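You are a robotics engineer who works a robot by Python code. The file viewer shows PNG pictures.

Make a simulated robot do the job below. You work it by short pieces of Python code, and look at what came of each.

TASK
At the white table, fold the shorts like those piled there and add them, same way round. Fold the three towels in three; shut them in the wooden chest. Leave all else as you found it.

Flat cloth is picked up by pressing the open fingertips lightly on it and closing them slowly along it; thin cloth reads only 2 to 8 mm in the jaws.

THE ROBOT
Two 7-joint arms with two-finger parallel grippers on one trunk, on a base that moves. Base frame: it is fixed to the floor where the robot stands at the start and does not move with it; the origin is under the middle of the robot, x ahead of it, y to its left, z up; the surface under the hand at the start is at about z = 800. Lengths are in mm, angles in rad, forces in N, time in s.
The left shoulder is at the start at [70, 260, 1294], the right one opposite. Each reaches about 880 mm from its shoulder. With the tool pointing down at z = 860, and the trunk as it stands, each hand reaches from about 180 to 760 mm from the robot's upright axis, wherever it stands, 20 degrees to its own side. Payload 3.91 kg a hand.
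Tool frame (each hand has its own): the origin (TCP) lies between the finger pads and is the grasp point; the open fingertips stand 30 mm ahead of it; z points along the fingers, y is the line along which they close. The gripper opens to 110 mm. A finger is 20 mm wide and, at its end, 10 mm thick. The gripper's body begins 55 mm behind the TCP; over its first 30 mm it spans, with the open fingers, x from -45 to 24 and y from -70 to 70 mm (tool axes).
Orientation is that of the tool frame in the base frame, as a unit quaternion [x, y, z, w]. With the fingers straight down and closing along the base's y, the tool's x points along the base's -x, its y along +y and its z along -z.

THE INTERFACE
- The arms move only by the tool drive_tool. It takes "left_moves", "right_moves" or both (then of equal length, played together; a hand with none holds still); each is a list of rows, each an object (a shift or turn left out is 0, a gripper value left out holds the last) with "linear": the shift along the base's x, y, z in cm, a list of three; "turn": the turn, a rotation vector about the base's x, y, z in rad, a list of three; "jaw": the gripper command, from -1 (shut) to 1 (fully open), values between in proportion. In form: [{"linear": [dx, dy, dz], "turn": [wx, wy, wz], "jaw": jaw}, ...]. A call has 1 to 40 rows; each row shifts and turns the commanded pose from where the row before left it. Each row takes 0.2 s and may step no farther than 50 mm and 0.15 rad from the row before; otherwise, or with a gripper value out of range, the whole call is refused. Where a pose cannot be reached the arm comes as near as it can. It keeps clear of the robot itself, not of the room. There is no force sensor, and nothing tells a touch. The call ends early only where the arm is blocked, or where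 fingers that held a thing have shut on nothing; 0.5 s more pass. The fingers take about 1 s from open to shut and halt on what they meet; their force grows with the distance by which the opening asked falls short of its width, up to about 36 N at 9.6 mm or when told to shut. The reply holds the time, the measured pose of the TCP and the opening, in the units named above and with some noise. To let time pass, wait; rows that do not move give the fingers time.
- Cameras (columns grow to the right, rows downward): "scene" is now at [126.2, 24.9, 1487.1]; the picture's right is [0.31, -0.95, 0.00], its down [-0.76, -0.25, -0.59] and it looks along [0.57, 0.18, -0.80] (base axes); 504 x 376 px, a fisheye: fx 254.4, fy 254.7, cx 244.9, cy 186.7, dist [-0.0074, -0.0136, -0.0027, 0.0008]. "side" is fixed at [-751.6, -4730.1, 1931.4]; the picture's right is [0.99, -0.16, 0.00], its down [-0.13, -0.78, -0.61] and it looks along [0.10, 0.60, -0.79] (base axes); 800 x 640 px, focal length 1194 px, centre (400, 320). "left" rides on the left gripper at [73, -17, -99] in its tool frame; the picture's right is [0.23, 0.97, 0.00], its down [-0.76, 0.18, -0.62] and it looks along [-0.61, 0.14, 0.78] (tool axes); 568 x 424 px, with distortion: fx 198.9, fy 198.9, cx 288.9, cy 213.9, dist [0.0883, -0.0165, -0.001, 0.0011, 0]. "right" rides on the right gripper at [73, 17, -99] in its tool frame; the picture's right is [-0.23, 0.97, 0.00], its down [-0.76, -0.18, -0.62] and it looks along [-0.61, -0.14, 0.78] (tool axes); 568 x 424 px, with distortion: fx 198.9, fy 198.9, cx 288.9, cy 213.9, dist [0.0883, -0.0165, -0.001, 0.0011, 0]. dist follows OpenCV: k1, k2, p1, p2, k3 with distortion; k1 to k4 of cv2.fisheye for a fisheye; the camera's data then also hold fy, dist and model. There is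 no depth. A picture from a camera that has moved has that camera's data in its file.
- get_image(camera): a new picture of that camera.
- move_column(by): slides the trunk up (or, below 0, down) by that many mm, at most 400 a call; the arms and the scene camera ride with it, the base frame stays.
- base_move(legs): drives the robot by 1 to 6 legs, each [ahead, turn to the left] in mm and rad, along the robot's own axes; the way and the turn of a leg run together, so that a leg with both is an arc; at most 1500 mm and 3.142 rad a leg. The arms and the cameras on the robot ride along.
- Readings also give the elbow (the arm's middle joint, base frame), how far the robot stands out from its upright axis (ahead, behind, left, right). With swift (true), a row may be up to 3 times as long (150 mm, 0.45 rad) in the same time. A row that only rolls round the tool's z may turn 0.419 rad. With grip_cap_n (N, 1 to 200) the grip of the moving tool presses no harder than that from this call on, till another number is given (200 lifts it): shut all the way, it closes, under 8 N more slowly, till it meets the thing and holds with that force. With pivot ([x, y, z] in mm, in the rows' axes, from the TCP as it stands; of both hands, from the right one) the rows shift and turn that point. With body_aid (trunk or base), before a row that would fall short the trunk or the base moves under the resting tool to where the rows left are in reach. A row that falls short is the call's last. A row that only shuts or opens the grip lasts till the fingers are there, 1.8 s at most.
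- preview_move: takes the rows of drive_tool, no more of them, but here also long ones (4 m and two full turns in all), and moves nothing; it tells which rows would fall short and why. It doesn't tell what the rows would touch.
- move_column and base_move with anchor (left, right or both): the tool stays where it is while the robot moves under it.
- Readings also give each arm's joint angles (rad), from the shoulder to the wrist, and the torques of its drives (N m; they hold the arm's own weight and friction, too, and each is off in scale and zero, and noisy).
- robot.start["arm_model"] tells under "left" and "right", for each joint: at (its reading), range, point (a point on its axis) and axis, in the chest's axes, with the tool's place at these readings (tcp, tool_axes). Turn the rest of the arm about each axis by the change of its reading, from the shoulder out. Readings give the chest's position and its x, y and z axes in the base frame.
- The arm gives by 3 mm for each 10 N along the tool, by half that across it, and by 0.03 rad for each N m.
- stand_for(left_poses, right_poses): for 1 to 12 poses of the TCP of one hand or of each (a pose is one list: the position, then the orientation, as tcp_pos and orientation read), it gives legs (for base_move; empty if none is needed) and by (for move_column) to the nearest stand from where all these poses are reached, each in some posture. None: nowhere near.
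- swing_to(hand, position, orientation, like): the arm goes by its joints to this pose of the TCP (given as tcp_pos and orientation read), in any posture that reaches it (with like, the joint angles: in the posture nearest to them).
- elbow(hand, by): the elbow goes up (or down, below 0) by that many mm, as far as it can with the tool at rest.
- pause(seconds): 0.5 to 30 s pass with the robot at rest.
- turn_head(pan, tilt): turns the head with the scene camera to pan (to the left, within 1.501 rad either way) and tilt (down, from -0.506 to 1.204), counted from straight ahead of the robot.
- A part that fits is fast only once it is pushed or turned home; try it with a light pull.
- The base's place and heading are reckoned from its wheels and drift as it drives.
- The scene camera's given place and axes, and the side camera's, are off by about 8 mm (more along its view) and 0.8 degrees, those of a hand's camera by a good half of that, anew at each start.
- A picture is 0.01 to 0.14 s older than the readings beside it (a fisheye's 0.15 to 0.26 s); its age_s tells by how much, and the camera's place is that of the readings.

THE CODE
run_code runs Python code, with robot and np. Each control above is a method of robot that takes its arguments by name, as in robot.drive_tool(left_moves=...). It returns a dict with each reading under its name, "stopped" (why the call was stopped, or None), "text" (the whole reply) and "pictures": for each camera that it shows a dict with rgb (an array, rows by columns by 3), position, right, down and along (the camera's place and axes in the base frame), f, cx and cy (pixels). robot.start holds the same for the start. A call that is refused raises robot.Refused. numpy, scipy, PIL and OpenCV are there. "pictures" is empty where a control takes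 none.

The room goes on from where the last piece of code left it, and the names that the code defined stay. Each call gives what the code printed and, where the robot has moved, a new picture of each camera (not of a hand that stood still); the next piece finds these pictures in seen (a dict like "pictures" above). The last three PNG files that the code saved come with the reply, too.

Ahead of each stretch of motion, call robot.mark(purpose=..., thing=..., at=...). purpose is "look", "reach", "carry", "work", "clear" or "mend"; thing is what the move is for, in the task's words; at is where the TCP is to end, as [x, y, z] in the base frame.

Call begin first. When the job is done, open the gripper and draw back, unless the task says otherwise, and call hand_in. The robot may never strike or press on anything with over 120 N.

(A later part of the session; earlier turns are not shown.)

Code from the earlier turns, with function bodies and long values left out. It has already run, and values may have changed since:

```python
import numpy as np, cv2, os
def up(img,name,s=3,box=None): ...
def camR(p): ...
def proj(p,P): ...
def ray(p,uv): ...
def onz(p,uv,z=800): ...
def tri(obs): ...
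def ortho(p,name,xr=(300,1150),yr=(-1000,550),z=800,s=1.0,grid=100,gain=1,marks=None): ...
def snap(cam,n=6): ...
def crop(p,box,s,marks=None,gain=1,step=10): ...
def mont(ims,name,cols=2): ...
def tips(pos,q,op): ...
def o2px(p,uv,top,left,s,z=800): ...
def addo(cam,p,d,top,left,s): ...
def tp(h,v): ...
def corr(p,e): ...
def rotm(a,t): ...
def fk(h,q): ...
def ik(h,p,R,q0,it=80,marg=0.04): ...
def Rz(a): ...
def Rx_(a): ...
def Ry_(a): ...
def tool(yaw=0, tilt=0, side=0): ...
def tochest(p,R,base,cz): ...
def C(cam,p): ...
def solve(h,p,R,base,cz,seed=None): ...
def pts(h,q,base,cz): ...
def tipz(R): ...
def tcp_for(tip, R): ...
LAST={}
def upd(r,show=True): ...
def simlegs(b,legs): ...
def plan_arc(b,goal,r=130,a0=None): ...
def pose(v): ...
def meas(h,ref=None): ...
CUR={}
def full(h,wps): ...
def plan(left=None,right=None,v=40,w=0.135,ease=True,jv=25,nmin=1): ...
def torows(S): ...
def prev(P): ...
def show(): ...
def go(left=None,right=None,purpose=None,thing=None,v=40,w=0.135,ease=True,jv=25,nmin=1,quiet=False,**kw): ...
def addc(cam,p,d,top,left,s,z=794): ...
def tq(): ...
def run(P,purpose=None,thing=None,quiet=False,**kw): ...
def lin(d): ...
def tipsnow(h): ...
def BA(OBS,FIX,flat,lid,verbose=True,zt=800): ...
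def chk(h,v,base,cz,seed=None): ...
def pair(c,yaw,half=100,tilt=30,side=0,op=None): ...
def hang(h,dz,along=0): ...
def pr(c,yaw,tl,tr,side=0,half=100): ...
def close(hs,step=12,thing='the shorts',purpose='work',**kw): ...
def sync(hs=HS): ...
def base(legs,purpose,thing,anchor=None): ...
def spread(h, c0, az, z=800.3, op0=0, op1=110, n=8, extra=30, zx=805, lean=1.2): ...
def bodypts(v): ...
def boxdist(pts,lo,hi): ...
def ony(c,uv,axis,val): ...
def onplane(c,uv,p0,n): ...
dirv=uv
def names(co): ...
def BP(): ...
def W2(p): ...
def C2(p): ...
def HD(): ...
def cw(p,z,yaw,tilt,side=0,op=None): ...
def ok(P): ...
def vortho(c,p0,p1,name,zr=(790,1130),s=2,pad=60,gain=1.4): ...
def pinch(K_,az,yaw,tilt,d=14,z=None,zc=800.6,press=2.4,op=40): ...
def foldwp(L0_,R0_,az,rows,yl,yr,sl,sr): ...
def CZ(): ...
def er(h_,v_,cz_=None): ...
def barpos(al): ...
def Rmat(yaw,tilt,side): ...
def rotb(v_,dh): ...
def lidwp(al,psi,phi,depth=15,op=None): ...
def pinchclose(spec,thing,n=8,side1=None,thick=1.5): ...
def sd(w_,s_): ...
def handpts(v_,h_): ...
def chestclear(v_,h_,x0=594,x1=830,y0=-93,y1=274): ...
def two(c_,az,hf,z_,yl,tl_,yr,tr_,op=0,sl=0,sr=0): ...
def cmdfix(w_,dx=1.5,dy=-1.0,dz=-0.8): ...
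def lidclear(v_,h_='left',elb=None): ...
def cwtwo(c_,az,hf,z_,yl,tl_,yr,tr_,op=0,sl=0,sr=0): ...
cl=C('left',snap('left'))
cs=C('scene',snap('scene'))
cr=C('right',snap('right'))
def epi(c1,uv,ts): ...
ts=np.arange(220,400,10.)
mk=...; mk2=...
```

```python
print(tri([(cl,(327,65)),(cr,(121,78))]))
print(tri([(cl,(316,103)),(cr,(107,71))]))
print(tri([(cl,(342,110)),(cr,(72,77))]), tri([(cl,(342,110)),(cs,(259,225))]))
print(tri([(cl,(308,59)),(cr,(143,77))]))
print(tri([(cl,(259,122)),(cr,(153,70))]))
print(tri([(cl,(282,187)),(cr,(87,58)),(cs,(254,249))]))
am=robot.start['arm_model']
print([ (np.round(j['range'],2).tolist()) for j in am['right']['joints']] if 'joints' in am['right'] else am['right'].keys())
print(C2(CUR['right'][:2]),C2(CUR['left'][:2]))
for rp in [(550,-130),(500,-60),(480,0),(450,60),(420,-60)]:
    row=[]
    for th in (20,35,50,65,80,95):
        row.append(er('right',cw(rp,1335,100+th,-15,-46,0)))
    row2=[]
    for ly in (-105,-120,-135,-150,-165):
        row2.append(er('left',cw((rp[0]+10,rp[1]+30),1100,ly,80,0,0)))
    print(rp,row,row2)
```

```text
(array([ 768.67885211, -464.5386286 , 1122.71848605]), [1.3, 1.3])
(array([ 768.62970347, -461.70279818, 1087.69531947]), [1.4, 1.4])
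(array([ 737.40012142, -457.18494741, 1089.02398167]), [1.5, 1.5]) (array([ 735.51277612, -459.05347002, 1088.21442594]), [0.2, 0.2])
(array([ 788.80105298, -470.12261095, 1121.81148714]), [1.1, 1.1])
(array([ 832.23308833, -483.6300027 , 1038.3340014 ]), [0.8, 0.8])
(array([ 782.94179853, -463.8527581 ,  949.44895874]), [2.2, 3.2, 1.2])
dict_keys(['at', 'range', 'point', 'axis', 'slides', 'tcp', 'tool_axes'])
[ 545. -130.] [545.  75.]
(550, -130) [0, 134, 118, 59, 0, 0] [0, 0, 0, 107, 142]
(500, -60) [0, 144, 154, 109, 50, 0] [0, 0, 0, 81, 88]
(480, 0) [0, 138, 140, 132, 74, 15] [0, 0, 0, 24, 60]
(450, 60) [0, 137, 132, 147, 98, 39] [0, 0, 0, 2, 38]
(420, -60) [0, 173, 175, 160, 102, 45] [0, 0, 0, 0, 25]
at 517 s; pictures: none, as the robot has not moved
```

```python
print(np.round(am['right']['range'],2).tolist()); print(np.round(am['left']['range'],2).tolist())
rp=(550,-130)
for th in (0,10,20,25,30,35,50,65,80,95,110):
    print(th,chk('right',np.array(cw(rp,1335,100+th,-15,-46,0),float),tuple(BP()),CZ()))
for ly in (-105,-120,-135,-150,-165):
    print(ly,chk('left',np.array(cw((555,-90),1100,ly,80,0,0),float),tuple(BP()),CZ()))
```

```text
[[-1.15, 2.97], [-0.4, 2.57], [-2.57, 2.57], [0.03, 2.51], [-1.47, 1.47], [-2.01, 2.01], [-3.0, 3.0]]
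[[-1.15, 2.97], [-0.4, 2.57], [-2.57, 2.57], [0.03, 2.51], [-1.47, 1.47], [-2.01, 2.01], [-3.0, 3.0]]
0 (0, [2.59, 0.23, -1.86, 1.93, -1.41, 0.11, -1.59], [489.0, -674.0, 1564.0])
10 (0, [2.54, 0.34, -1.78, 1.99, -1.38, 0.05, -1.74], [493.0, -716.0, 1548.0])
20 (0, [2.48, 0.45, -1.7, 2.02, -1.33, 0.03, -1.93], [497.0, -756.0, 1527.0])
25 (0, [2.42, 0.5, -1.62, 2.02, -1.34, 0.02, -2.04], [505.0, -775.0, 1508.0])
30 (130, [1.03, -0.36, 0.04, 2.06, -0.17, -1.97, 1.26], [621.0, -497.0, 1092.0])
35 (134, [0.97, -0.35, 0.01, 2.07, -0.07, -1.97, 1.14], [613.0, -499.0, 1073.0])
50 (118, [2.05, 0.61, -1.21, 1.43, -1.43, 0.3, 2.96], [558.0, -817.0, 1408.0])
65 (59, [1.97, 0.65, -1.1, 1.56, -1.43, 0.35, 2.96], [558.0, -832.0, 1385.0])
80 (0, [1.91, 0.66, -1.02, 1.65, -1.43, 0.41, 2.96], [561.0, -837.0, 1369.0])
95 (0, [1.99, 0.63, -1.21, 1.45, -1.39, 0.68, 2.62], [561.0, -826.0, 1390.0])
110 (0, [2.12, 0.52, -1.53, 1.2, -1.42, 1.01, 2.19], [567.0, -787.0, 1430.0])
-105 (0, [1.46, 0.36, -1.7, 1.39, -0.13, 0.77, -1.84], [711.0, -12.0, 1206.0])
-120 (0, [1.5, 0.2, -1.79, 1.06, -0.11, 1.2, -1.88], [719.0, -72.0, 1217.0])
-135 (0, [1.48, -0.05, -1.88, 0.58, -0.01, 1.69, -1.85], [709.0, -163.0, 1207.0])
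-150 (119, [1.69, -0.3, -2.53, 0.56, -1.17, 1.97, 2.96], [684.0, -243.0, 1265.0])
-165 (137, [1.72, -0.36, -2.53, 0.63, -1.04, 1.97, 2.96], [672.0, -264.0, 1277.0])
at 517 s; pictures: none, as the robot has not moved
```

```python
for rp in [(545,-130),(500,-90),(480,-40)]:
    q=np.array(LAST['right_joint angles'])
    print(rp)
    for th in range(0,101,10):
        e_,q,el=chk('right',np.array(cw(rp,1335,100+th,-15,-46,0),float),tuple(BP()),CZ(),seed=np.array(q))
        print('  ',th,e_,q,el)
for th in (45,60,75,90):
    P=plan(right=[cw((500,-90),1335,100+th,-15,-46,0)])
    print(th,ok(P))
```

```text
(545, -130)
   0 0 [2.7, 0.19, -2.01, 1.96, -1.25, 0.16, -1.55] [459.0, -660.0, 1584.0]
   10 0 [2.69, 0.3, -1.99, 2.02, -1.16, 0.11, -1.7] [455.0, -700.0, 1576.0]
   20 0 [2.67, 0.41, -1.97, 2.05, -1.07, 0.08, -1.88] [452.0, -739.0, 1563.0]
   30 0 [2.64, 0.51, -1.96, 2.06, -0.99, 0.09, -2.08] [451.0, -775.0, 1545.0]
   40 0 [2.6, 0.6, -1.95, 2.04, -0.9, 0.14, -2.29] [451.0, -806.0, 1524.0]
   50 0 [2.56, 0.67, -1.94, 2.0, -0.82, 0.23, -2.5] [453.0, -828.0, 1505.0]
   60 0 [2.51, 0.72, -1.94, 1.94, -0.75, 0.35, -2.7] [457.0, -843.0, 1488.0]
   70 0 [2.47, 0.74, -1.94, 1.87, -0.69, 0.49, -2.88] [463.0, -849.0, 1476.0]
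   80 0 [2.57, 0.68, -2.21, 1.79, -0.4, 0.68, -2.96] [453.0, -835.0, 1499.0]
   90 0 [2.62, 0.58, -2.48, 1.7, -0.03, 0.86, -2.96] [455.0, -808.0, 1520.0]
   100 0 [2.02, 0.62, -1.28, 1.4, -1.39, 0.77, 2.51] [561.0, -820.0, 1398.0]
(500, -90)
   0 0 [2.76, 0.11, -1.92, 2.02, -1.27, 0.23, -1.4] [441.0, -624.0, 1597.0]
   10 0 [2.74, 0.21, -1.9, 2.09, -1.2, 0.17, -1.53] [440.0, -664.0, 1592.0]
   20 0 [2.72, 0.32, -1.88, 2.14, -1.12, 0.12, -1.69] [442.0, -706.0, 1580.0]
   30 0 [2.68, 0.43, -1.86, 2.16, -1.03, 0.1, -1.88] [445.0, -745.0, 1564.0]
   40 0 [2.63, 0.53, -1.85, 2.15, -0.95, 0.12, -2.1] [449.0, -780.0, 1543.0]
   50 0 [2.58, 0.61, -1.84, 2.12, -0.87, 0.18, -2.31] [453.0, -809.0, 1521.0]
   60 0 [2.53, 0.68, -1.83, 2.08, -0.79, 0.27, -2.52] [458.0, -829.0, 1500.0]
   70 0 [2.47, 0.71, -1.83, 2.01, -0.72, 0.39, -2.72] [464.0, -841.0, 1484.0]
   80 0 [2.43, 0.72, -1.84, 1.93, -0.67, 0.53, -2.9] [473.0, -846.0, 1473.0]
   90 0 [2.57, 0.65, -2.18, 1.86, -0.31, 0.72, -2.96] [456.0, -826.0, 1505.0]
   100 0 [2.63, 0.55, -2.45, 1.76, 0.06, 0.89, -2.96] [458.0, -796.0, 1527.0]
(480, -40)
   0 0 [2.78, -0.02, -1.86, 1.96, -1.29, 0.29, -1.33] [437.0, -577.0, 1599.0]
   10 0 [2.76, 0.09, -1.83, 2.04, -1.21, 0.21, -1.44] [439.0, -616.0, 1598.0]
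   20 0 [2.73, 0.19, -1.81, 2.1, -1.14, 0.15, -1.58] [444.0, -657.0, 1591.0]
   30 0 [2.69, 0.3, -1.8, 2.14, -1.06, 0.11, -1.76] [452.0, -698.0, 1578.0]
   40 0 [2.63, 0.4, -1.78, 2.15, -0.97, 0.11, -1.96] [459.0, -735.0, 1561.0]
   50 0 [2.58, 0.49, -1.77, 2.14, -0.89, 0.14, -2.17] [468.0, -768.0, 1539.0]
   60 0 [2.52, 0.56, -1.76, 2.1, -0.81, 0.21, -2.38] [475.0, -793.0, 1518.0]
   70 0 [2.46, 0.61, -1.76, 2.05, -0.73, 0.31, -2.59] [483.0, -810.0, 1499.0]
   80 0 [2.41, 0.63, -1.76, 1.98, -0.67, 0.44, -2.78] [492.0, -819.0, 1485.0]
   90 0 [2.36, 0.63, -1.77, 1.9, -0.62, 0.59, -2.95] [502.0, -820.0, 1474.0]
   100 0 [2.54, 0.54, -2.19, 1.82, -0.16, 0.78, -2.96] [479.0, -792.0, 1517.0]
8 rows; every row is in reach
45 True
10 rows; every row is in reach
60 True
12 rows; every row is in reach
75 True
14 rows; every row is in reach
90 True
at 517 s; pictures: scene, side
```

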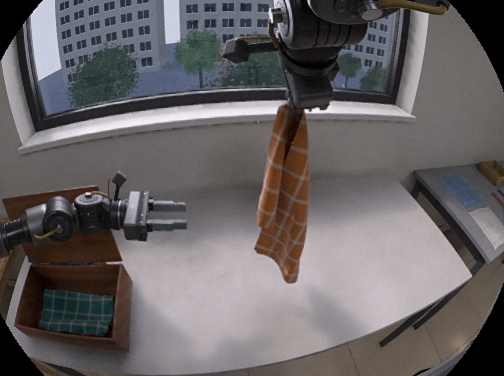

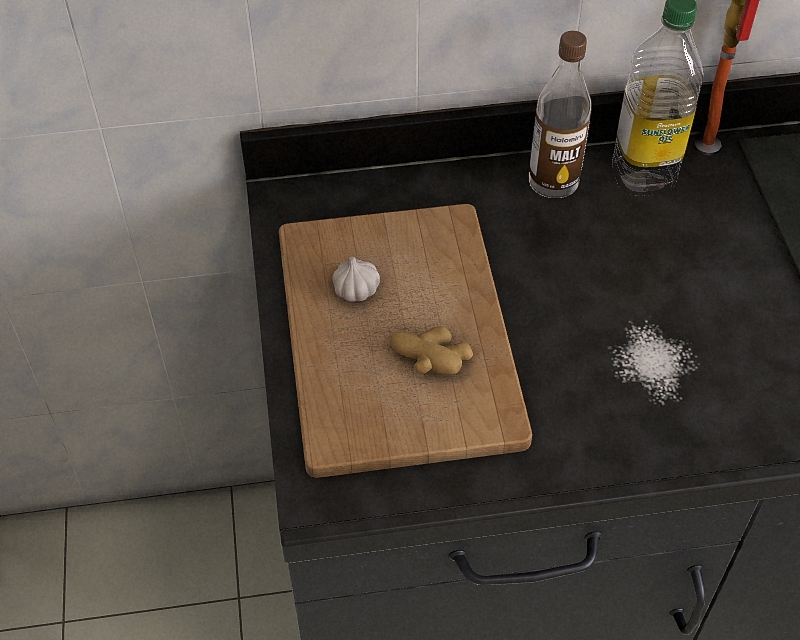

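```python
P=plan(left=[cw((492,36),1098,-108,80,0,30)],right=[cw((500,-90),1335,175,-15,-46,0)],v=25,w=0.09)
if ok(P):
    run(P,'reach','orange towel (second corner)')
    upd(robot.pause(seconds=1.0),False)
    cl=C('left',snap('left')); cs=C('scene',snap('scene')); cr=C('right',snap('right'))
    crop(cl,(200,20,400,260),4,gain=1.3).save('a.png')
    crop(cs,(160,90,330,320),4.5,gain=1.3).save('b.png')
    crop(cr,(30,30,300,220),4,gain=1.2).save('c.png')
```

```text
16 rows; every row is in reach
t 520.6 16 rows cz 1249.9
  left tip [739.6, -342.9, 1098.1, -113.3, 80.0, -0.0, 30.1] err [-0.0, 1.1, 0.1, 0.1, -0.0, -0.0] q [1.47, 0.7, -1.73, 1.7, -0.18, 0.83, -1.92] elb [669.0, 112.0, 1215.0]
  right tip [734.7, -470.2, 1336.4, 169.4, -14.9, -46.0, 2.1] err [-0.9, 0.0, 1.4, -0.2, 0.1, -0.0] q [2.46, 0.73, -1.85, 1.98, -0.69, 0.47, -2.81] elb [465.0, -843.0, 1480.0]
at 523 s; pictures: scene, right, left, side, a.png, b.png, c.png
```

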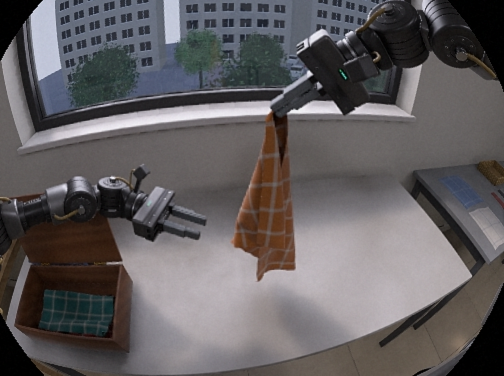

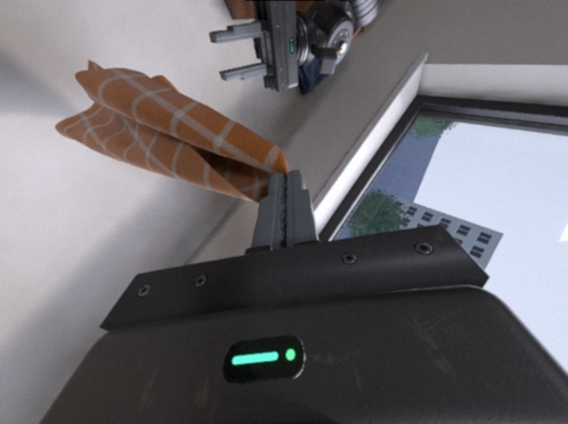

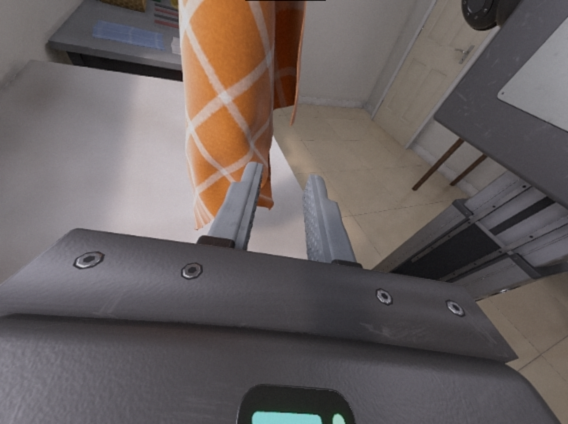

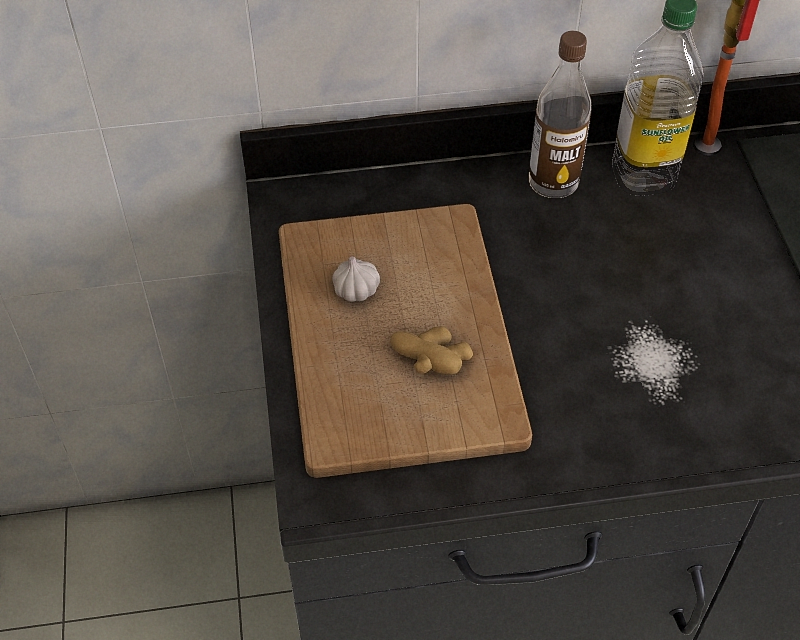

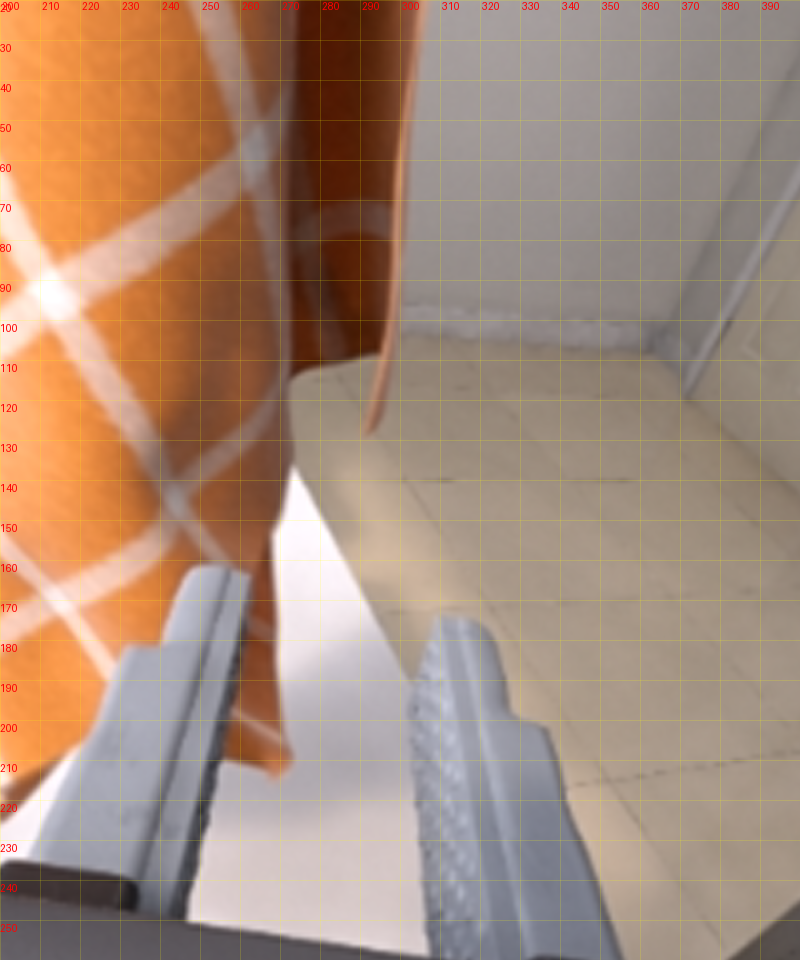

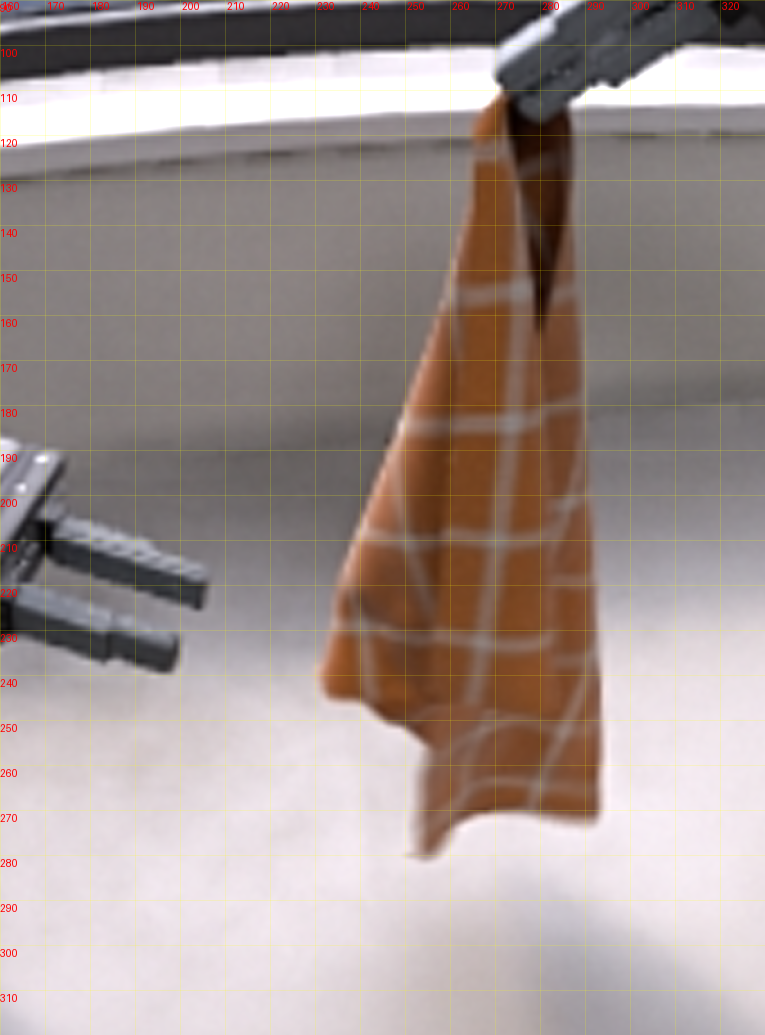

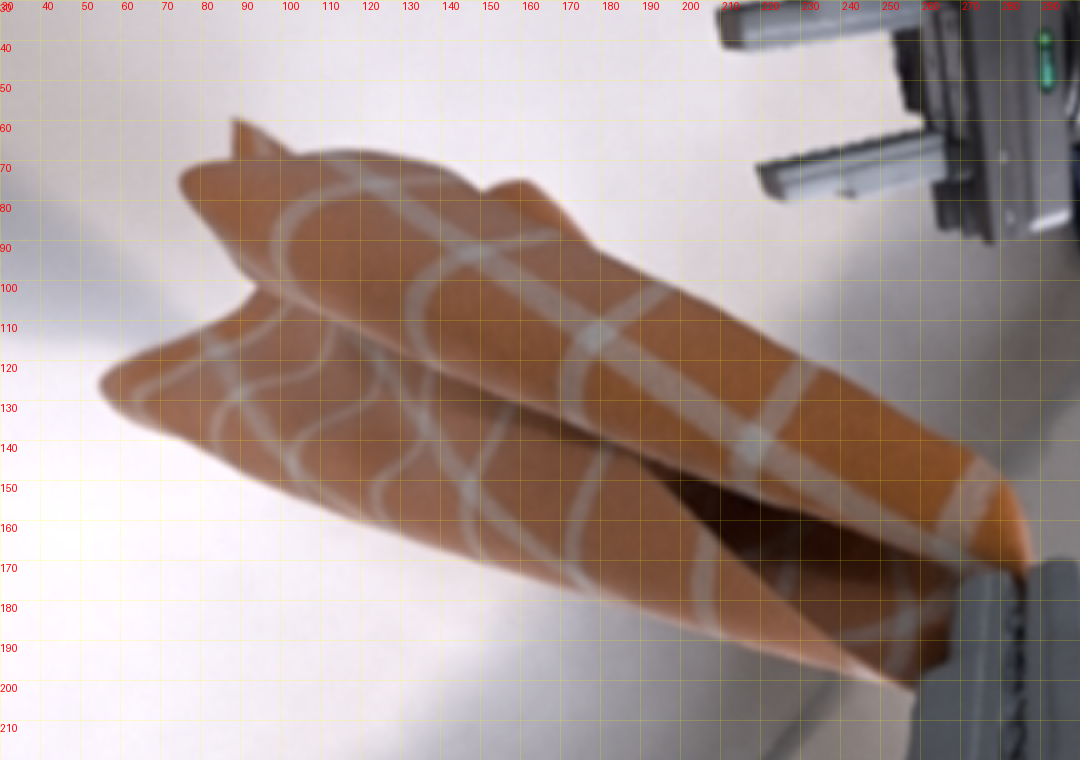

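```python
ts=np.arange(170,300,10.)
mk=[]
for uv in [(292,128),(298,77)]:
    P_=epi(cl,uv,ts); mk+=list(proj(cs,P_))
    print(uv); 
    for a_,b_,c_ in zip(P_,proj(cs,P_),proj(cr,P_)): print('  ',np.round(a_),np.round(b_,1),np.round(c_,1))
crop(cs,(220,190,310,290),9,marks=mk,gain=1.7).save('b.png')
```

```text
(292, 128)
   [ 720. -386. 1114.] [224.  226.9] [192.1  63.3]
   [ 716. -394. 1110.] [228.5 229.5] [183.6  63.6]
   [ 711. -402. 1106.] [233.1 232. ] [174.8  63.9]
   [ 707. -410. 1102.] [237.6 234.5] [165.8  64.2]
   [ 703. -418. 1098.] [242.1 237. ] [156.5  64.5]
   [ 699. -426. 1094.] [246.6 239.5] [147.   64.7]
   [ 694. -434. 1089.] [251.1 241.9] [137.2  65. ]
   [ 690. -442. 1085.] [255.6 244.3] [127.1  65.2]
   [ 686. -450. 1081.] [260.  246.7] [116.6  65.5]
   [ 682. -458. 1077.] [264.4 249. ] [105.9  65.7]
   [ 677. -466. 1073.] [268.7 251.3] [94.8 66. ]
   [ 673. -474. 1069.] [273.  253.6] [83.3 66.2]
   [ 669. -482. 1064.] [277.3 255.9] [71.6 66.5]
(298, 77)
   [ 719. -397. 1144.] [229.3 215.7] [198.2  70.5]
   [ 714. -405. 1141.] [234.4 217.7] [189.6  71.4]
   [ 710. -414. 1139.] [239.5 219.7] [180.6  72.3]
   [ 706. -423. 1137.] [244.6 221.6] [171.3  73.2]
   [ 701. -431. 1134.] [249.7 223.6] [161.5  74.1]
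   [ 697. -440. 1132.] [254.8 225.6] [151.4  75.1]
   [ 693. -449. 1129.] [259.9 227.5] [140.8  76. ]
   [ 688. -457. 1127.] [265.  229.5] [129.8  77. ]
   [ 684. -466. 1124.] [270.  231.4] [118.3  78. ]
   [ 680. -475. 1122.] [275.1 233.3] [106.3  79. ]
   [ 675. -483. 1119.] [280.1 235.1] [93.7 80.1]
   [ 671. -492. 1117.] [285.1 237. ] [80.5 81.2]
   [ 667. -501. 1115.] [290.1 238.8] [66.7 82.4]
at 523 s; pictures: b.png
```

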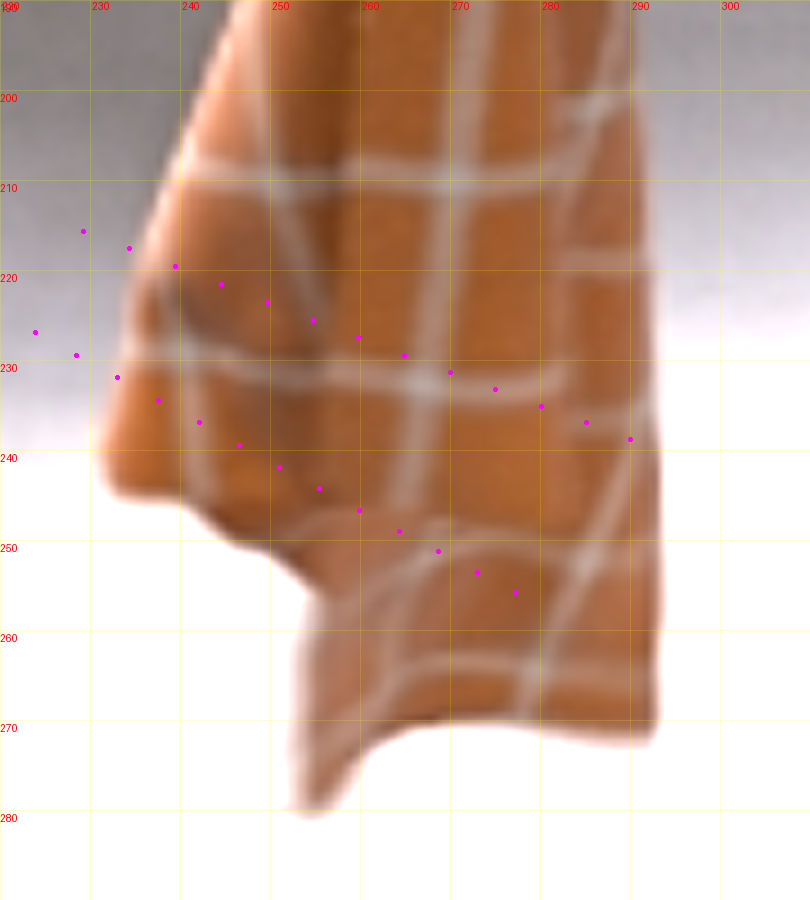

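```python
print(tri([(cs,(267,232.5)),(cr,(122,76))]))
Ke=np.array([692.,-442.]); az=-116
a0=Ke-45*dirv(az)+1.5*dirv(az-90); a1=Ke-6*dirv(az)+1.0*dirv(az-90)
P=plan(left=[(*a0,1102,az,80,0,25),(*a1,1101,az,80,0,25)],v=22)
if ok(P):
    run(P,'reach','orange towel (second corner)')
    cl=C('left',snap('left')); cs=C('scene',snap('scene')); cr=C('right',snap('right'))
    crop(cl,(200,60,400,280),4,gain=1.3).save('a.png')
    crop(cs,(190,170,320,300),6,gain=1.5).save('b.png')
    crop(cr,(50,20,250,160),5,gain=1.2).save('c.png')
```

```text
(array([ 685.72677344, -461.04357895, 1120.37359766]), [0.1, 0.1])
7 rows; every row is in reach
t 525.0 7 rows cz 1249.9
  left tip [693.7, -435.7, 1100.9, -115.7, 80.0, -0.2, 25.2] err [-0.1, 0.5, -0.1, 0.3, 0.0, -0.2] q [1.44, 0.52, -1.69, 1.76, -0.17, 0.63, -1.88] elb [697.0, 49.0, 1203.0]
  right tip [735.2, -470.6, 1335.9, 169.2, -14.7, -46.0, 2.1] err [-0.4, -0.4, 0.9, -0.4, 0.3, -0.0] q [2.46, 0.73, -1.85, 1.98, -0.69, 0.47, -2.81] elb [465.0, -843.0, 1480.0]
at 525 s; pictures: scene, left, side, a.png, b.png, c.png
```

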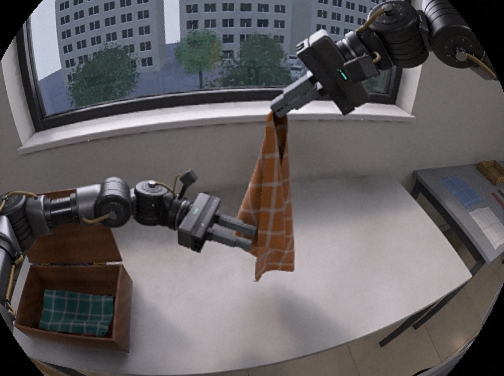

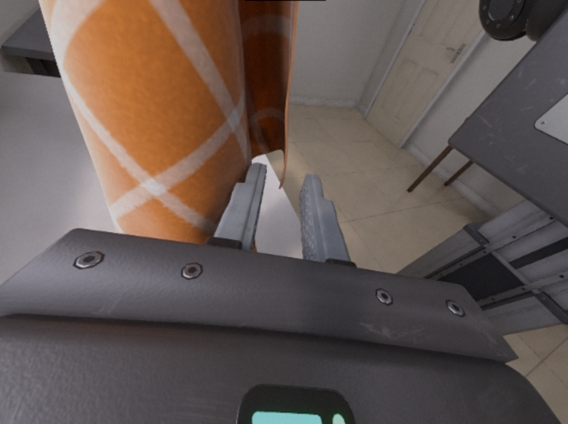

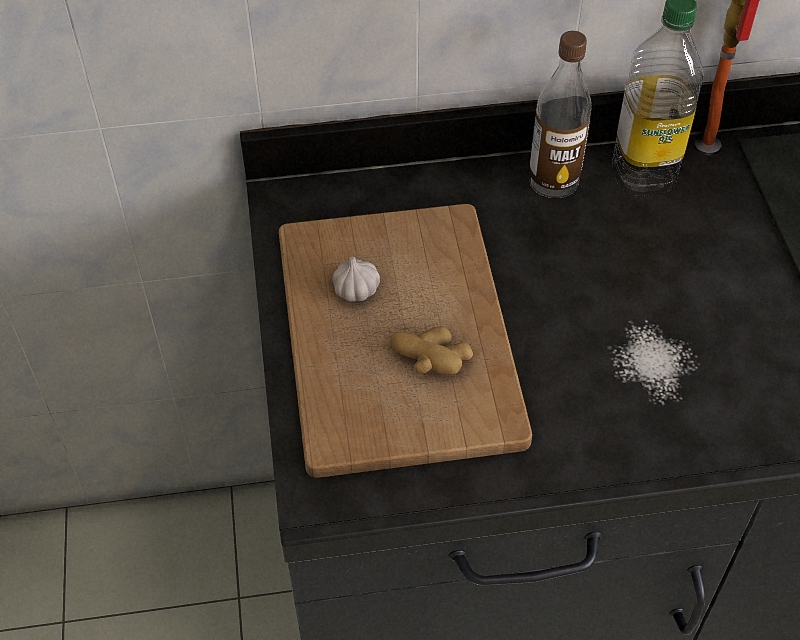

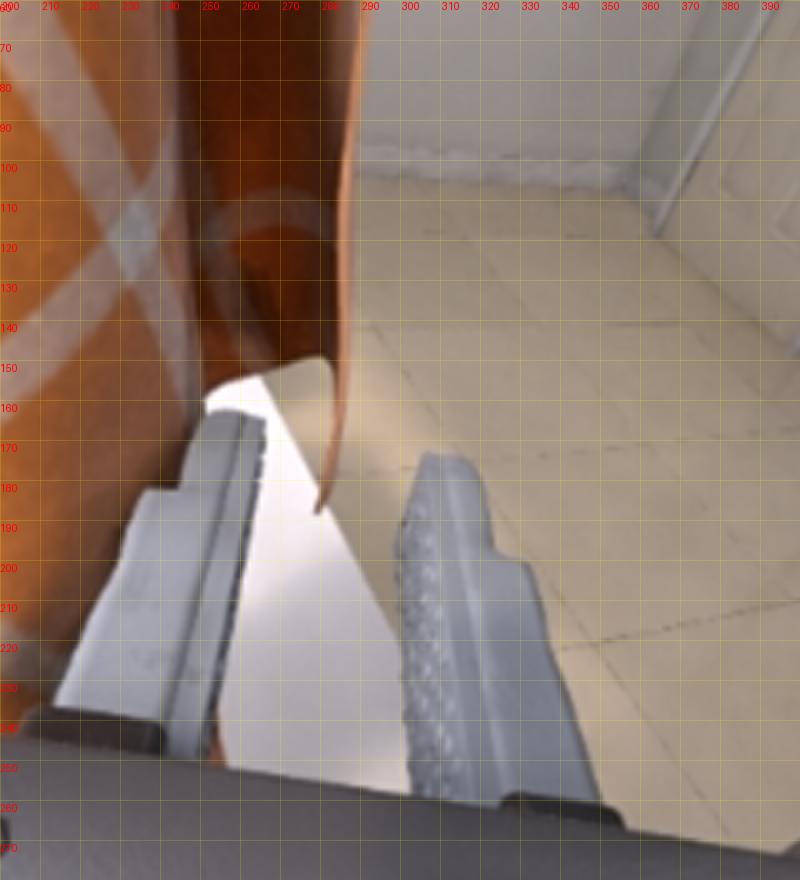

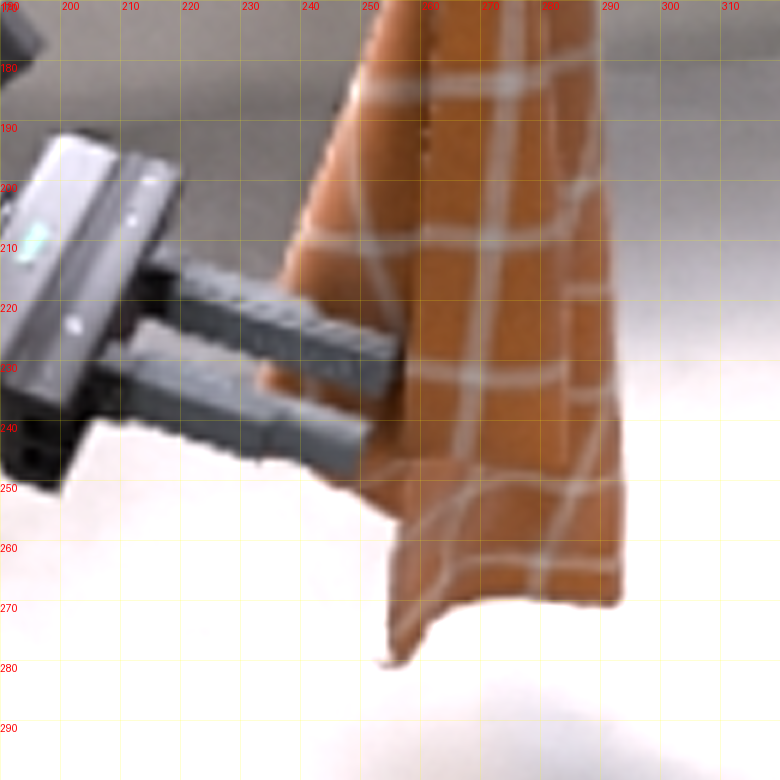

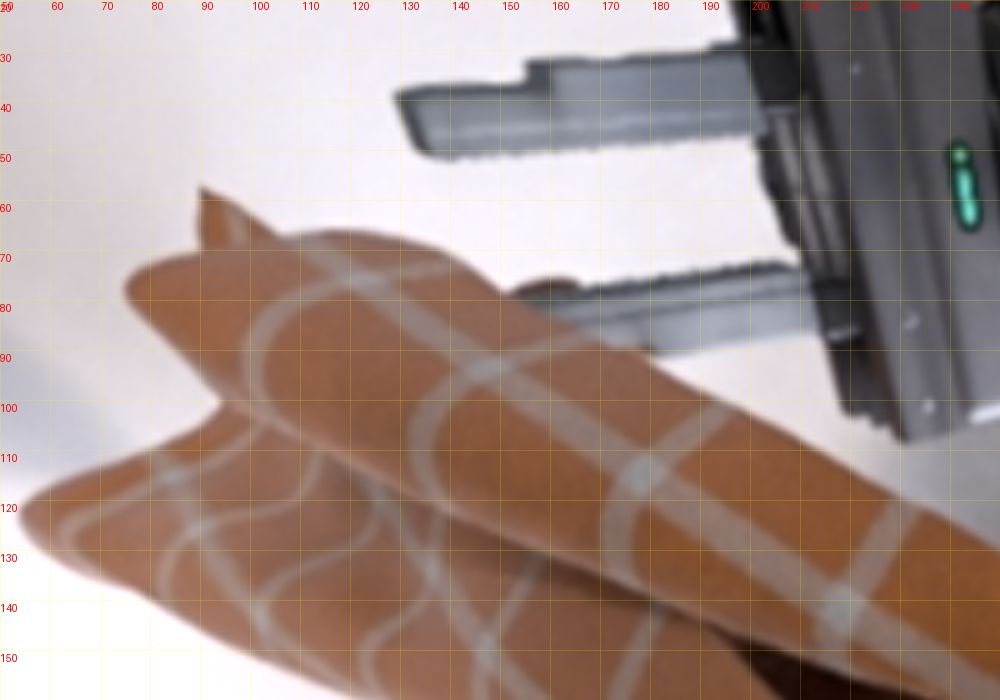

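```python
a2=CUR['left'][:2]+37*dirv(-114)
run(plan(left=[(*a2,1099,-115,80,0,25)],v=14),'reach','orange towel (second corner)',quiet=True)
v_=CUR['left'].copy(); v_[6]=0
run(lin({'left':[tuple(v_)]}),'work','orange towel (second corner)')
cl=C('left',snap('left')); cs=C('scene',snap('scene')); cr=C('right',snap('right'))
crop(cl,(200,60,400,280),4,gain=1.3).save('a.png')
crop(cs,(190,170,320,300),6,gain=1.5).save('b.png')
```

```text
t 527.0 1 rows cz 1249.1
  left tip [678.8, -469.6, 1099.0, -114.8, 79.9, -0.2, 1.8] err [0.1, 0.4, -0.0, 0.2, -0.1, -0.2] q [1.44, 0.45, -1.7, 1.78, -0.14, 0.53, -1.85] elb [704.0, 24.0, 1200.0]
  right tip [735.3, -470.8, 1335.9, 169.2, -14.7, -46.0, 2.1] err [-0.3, -0.6, 0.9, -0.4, 0.3, -0.0] q [2.46, 0.73, -1.85, 1.97, -0.69, 0.47, -2.81] elb [465.0, -842.0, 1479.0]
at 528 s; pictures: scene, left, side, a.png, b.png
```

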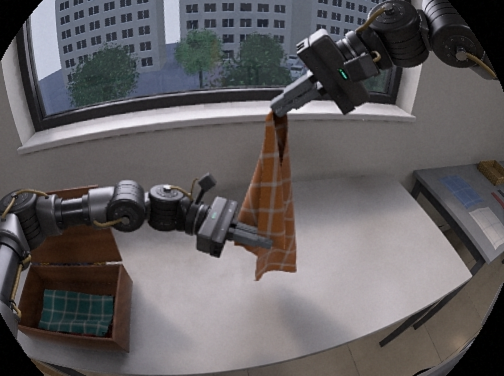

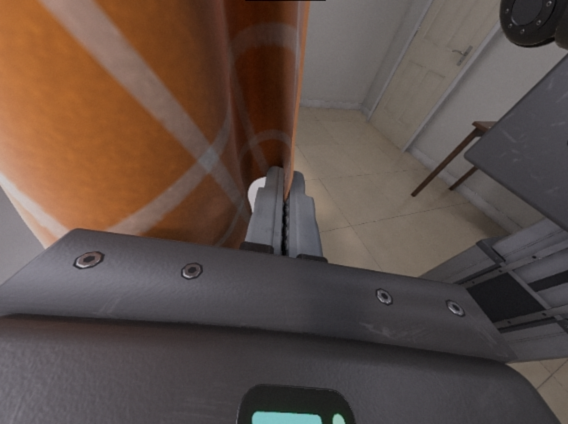

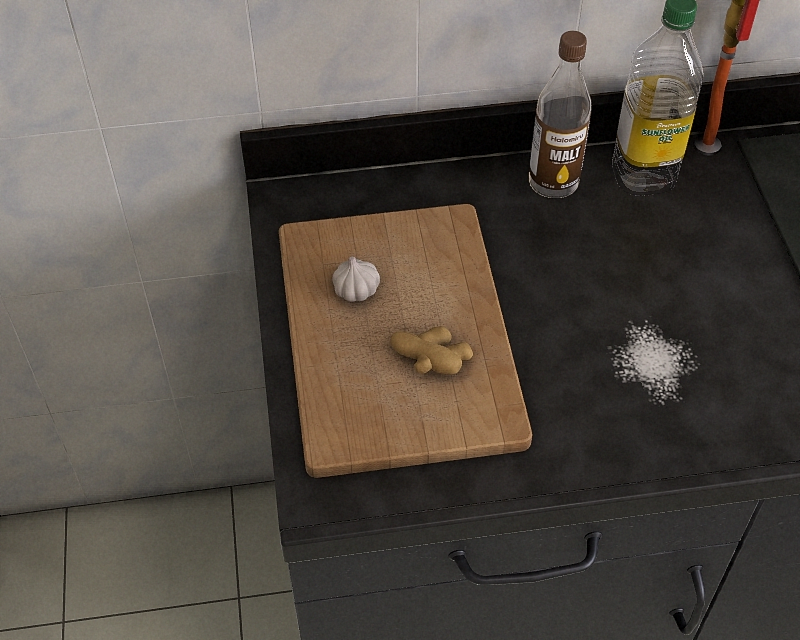

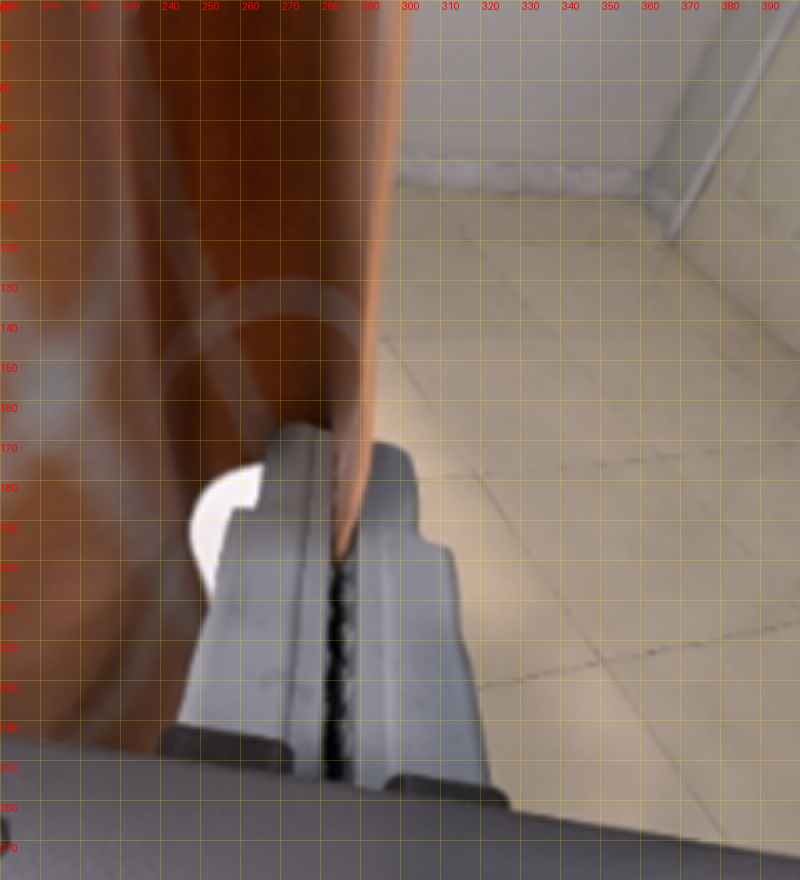

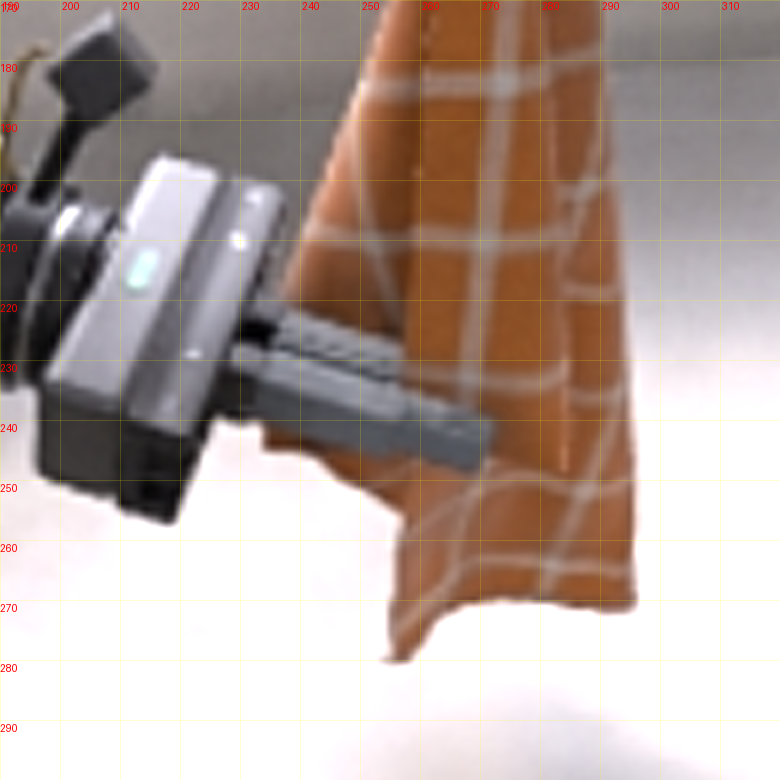

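```python
r0=np.r_[C2(CUR['right'][:2]),CUR['right'][2]]; l0=np.r_[C2(CUR['left'][:2]),CUR['left'][2]]
d0=l0-r0; L0=np.linalg.norm(d0); u0=d0/L0; u1=np.array([0,1.,0]); r1=np.array([630,-150,1290.])
print(r0,l0,L0)
om=np.arccos(u0@u1); Lw=[];Rw=[]
yl0=CUR['left'][3]-HD()
for s_ in np.linspace(0,1,7)[1:]:
    u_=(np.sin((1-s_)*om)*u0+np.sin(s_*om)*u1)/np.sin(om)
    L_=222+(L0-222)*(1-s_)**2.2
    r_=r0+(r1-r0)*np.array([s_,s_,s_**1.6]); l_=r_+L_*u_
    Rw.append(cw(r_[:2],r_[2],175-85*min(1,s_*1.1),-15+48*s_**1.3,-46+4*s_,0))
    Lw.append(cw(l_[:2],l_[2],yl0+(-90-yl0)*min(1,s_*1.3),80-66*s_,42*s_**1.3,0))
P=plan(left=Lw,right=Rw,v=30,w=0.11)
print(np.round(np.linalg.norm(P['left'][:,:3]-P['right'][:,:3],axis=1)))
if ok(P):
    run(P,'work','orange towel (spread it)')
    upd(robot.pause(seconds=0.8),False)
    cl=C('left',snap('left')); cs=C('scene',snap('scene')); cr=C('right',snap('right'))
    crop(cs,(130,50,400,300),3.5,gain=1.4).save('b.png')
```

```text
[ 500.  -90. 1335.] [ 443.30658971  -95.14827234 1099.        ] 242.7687119015405
[243. 241. 238. 236. 234. 232. 230. 228. 227. 226. 225. 224. 223. 223.
 222. 222. 222. 222.]
17 rows; every row is in reach
t 531.7 17 rows cz 1250.4
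  left tip [880.4, -320.9, 1289.9, -95.6, 14.1, 42.0, 1.8] err [-0.0, 0.4, -0.1, -0.2, 0.1, -0.0] q [2.37, 0.33, -1.89, 1.73, -1.02, 0.06, -1.74] elb [614.0, -10.0, 1507.0]
  right tip [858.8, -542.5, 1290.4, 84.5, 32.9, -41.9, 2.1] err [-0.5, -0.2, 0.4, -0.1, -0.1, 0.1] q [2.29, 0.72, -1.9, 1.8, -0.73, 0.19, -2.05] elb [503.0, -845.0, 1442.0]
at 534 s; pictures: scene, right, left, side, b.png
```

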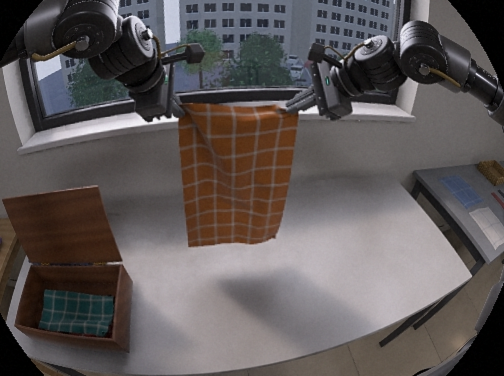

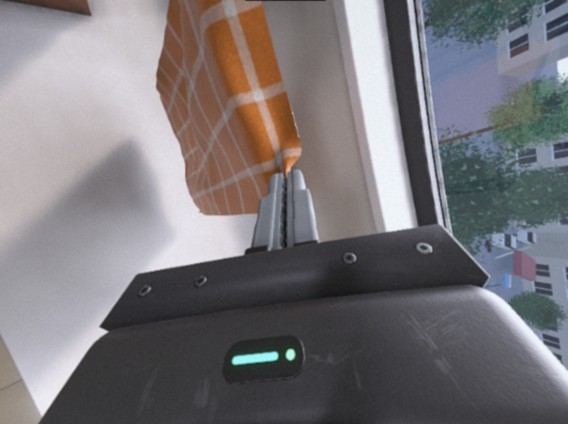

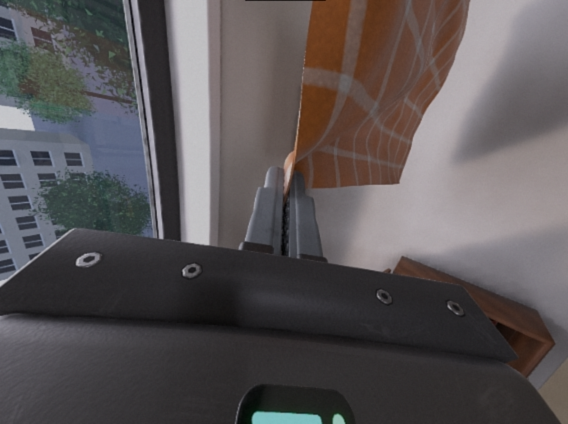

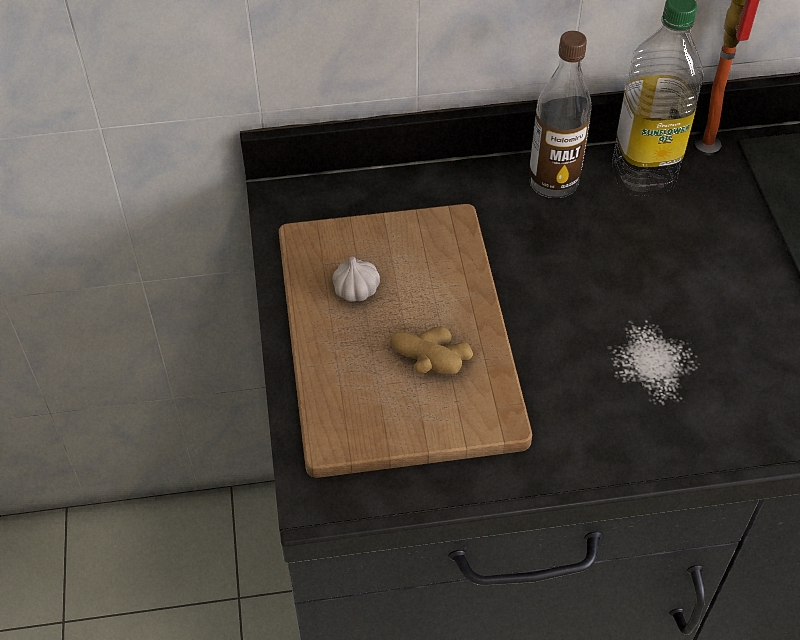

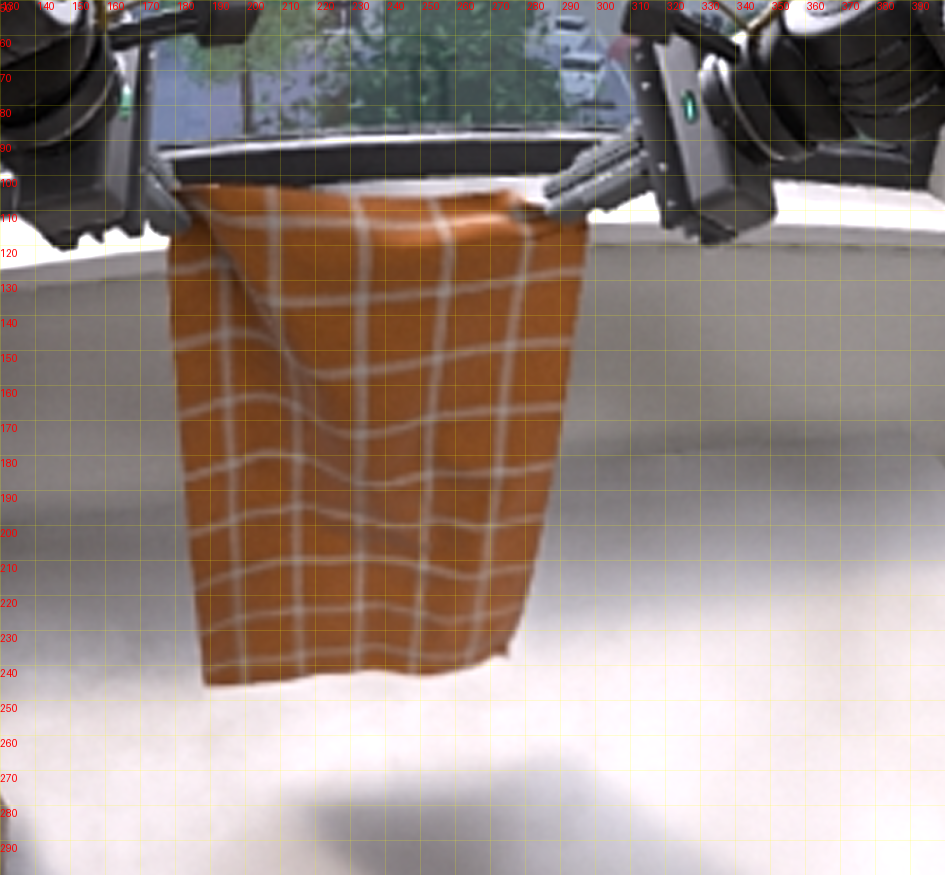

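```python
crop(cl,(270,0,500,220),4,gain=1.3).save('a.png')
crop(cr,(130,0,330,240),4,gain=1.3).save('c.png')
for o_ in ([(cl,(400,183)),(cs,(188,245.5))],[(cr,(200,213)),(cs,(275,237))]):
    X,e_=tri(o_); print(np.round(X),np.round(C2(X)),e_)
```

```text
[ 870. -291.  892.] [617. 101.] [1.7, 1.7]
[ 872. -554.  875.] [ 644. -160.] [0.3, 0.3]
at 534 s; pictures: a.png, c.png
```

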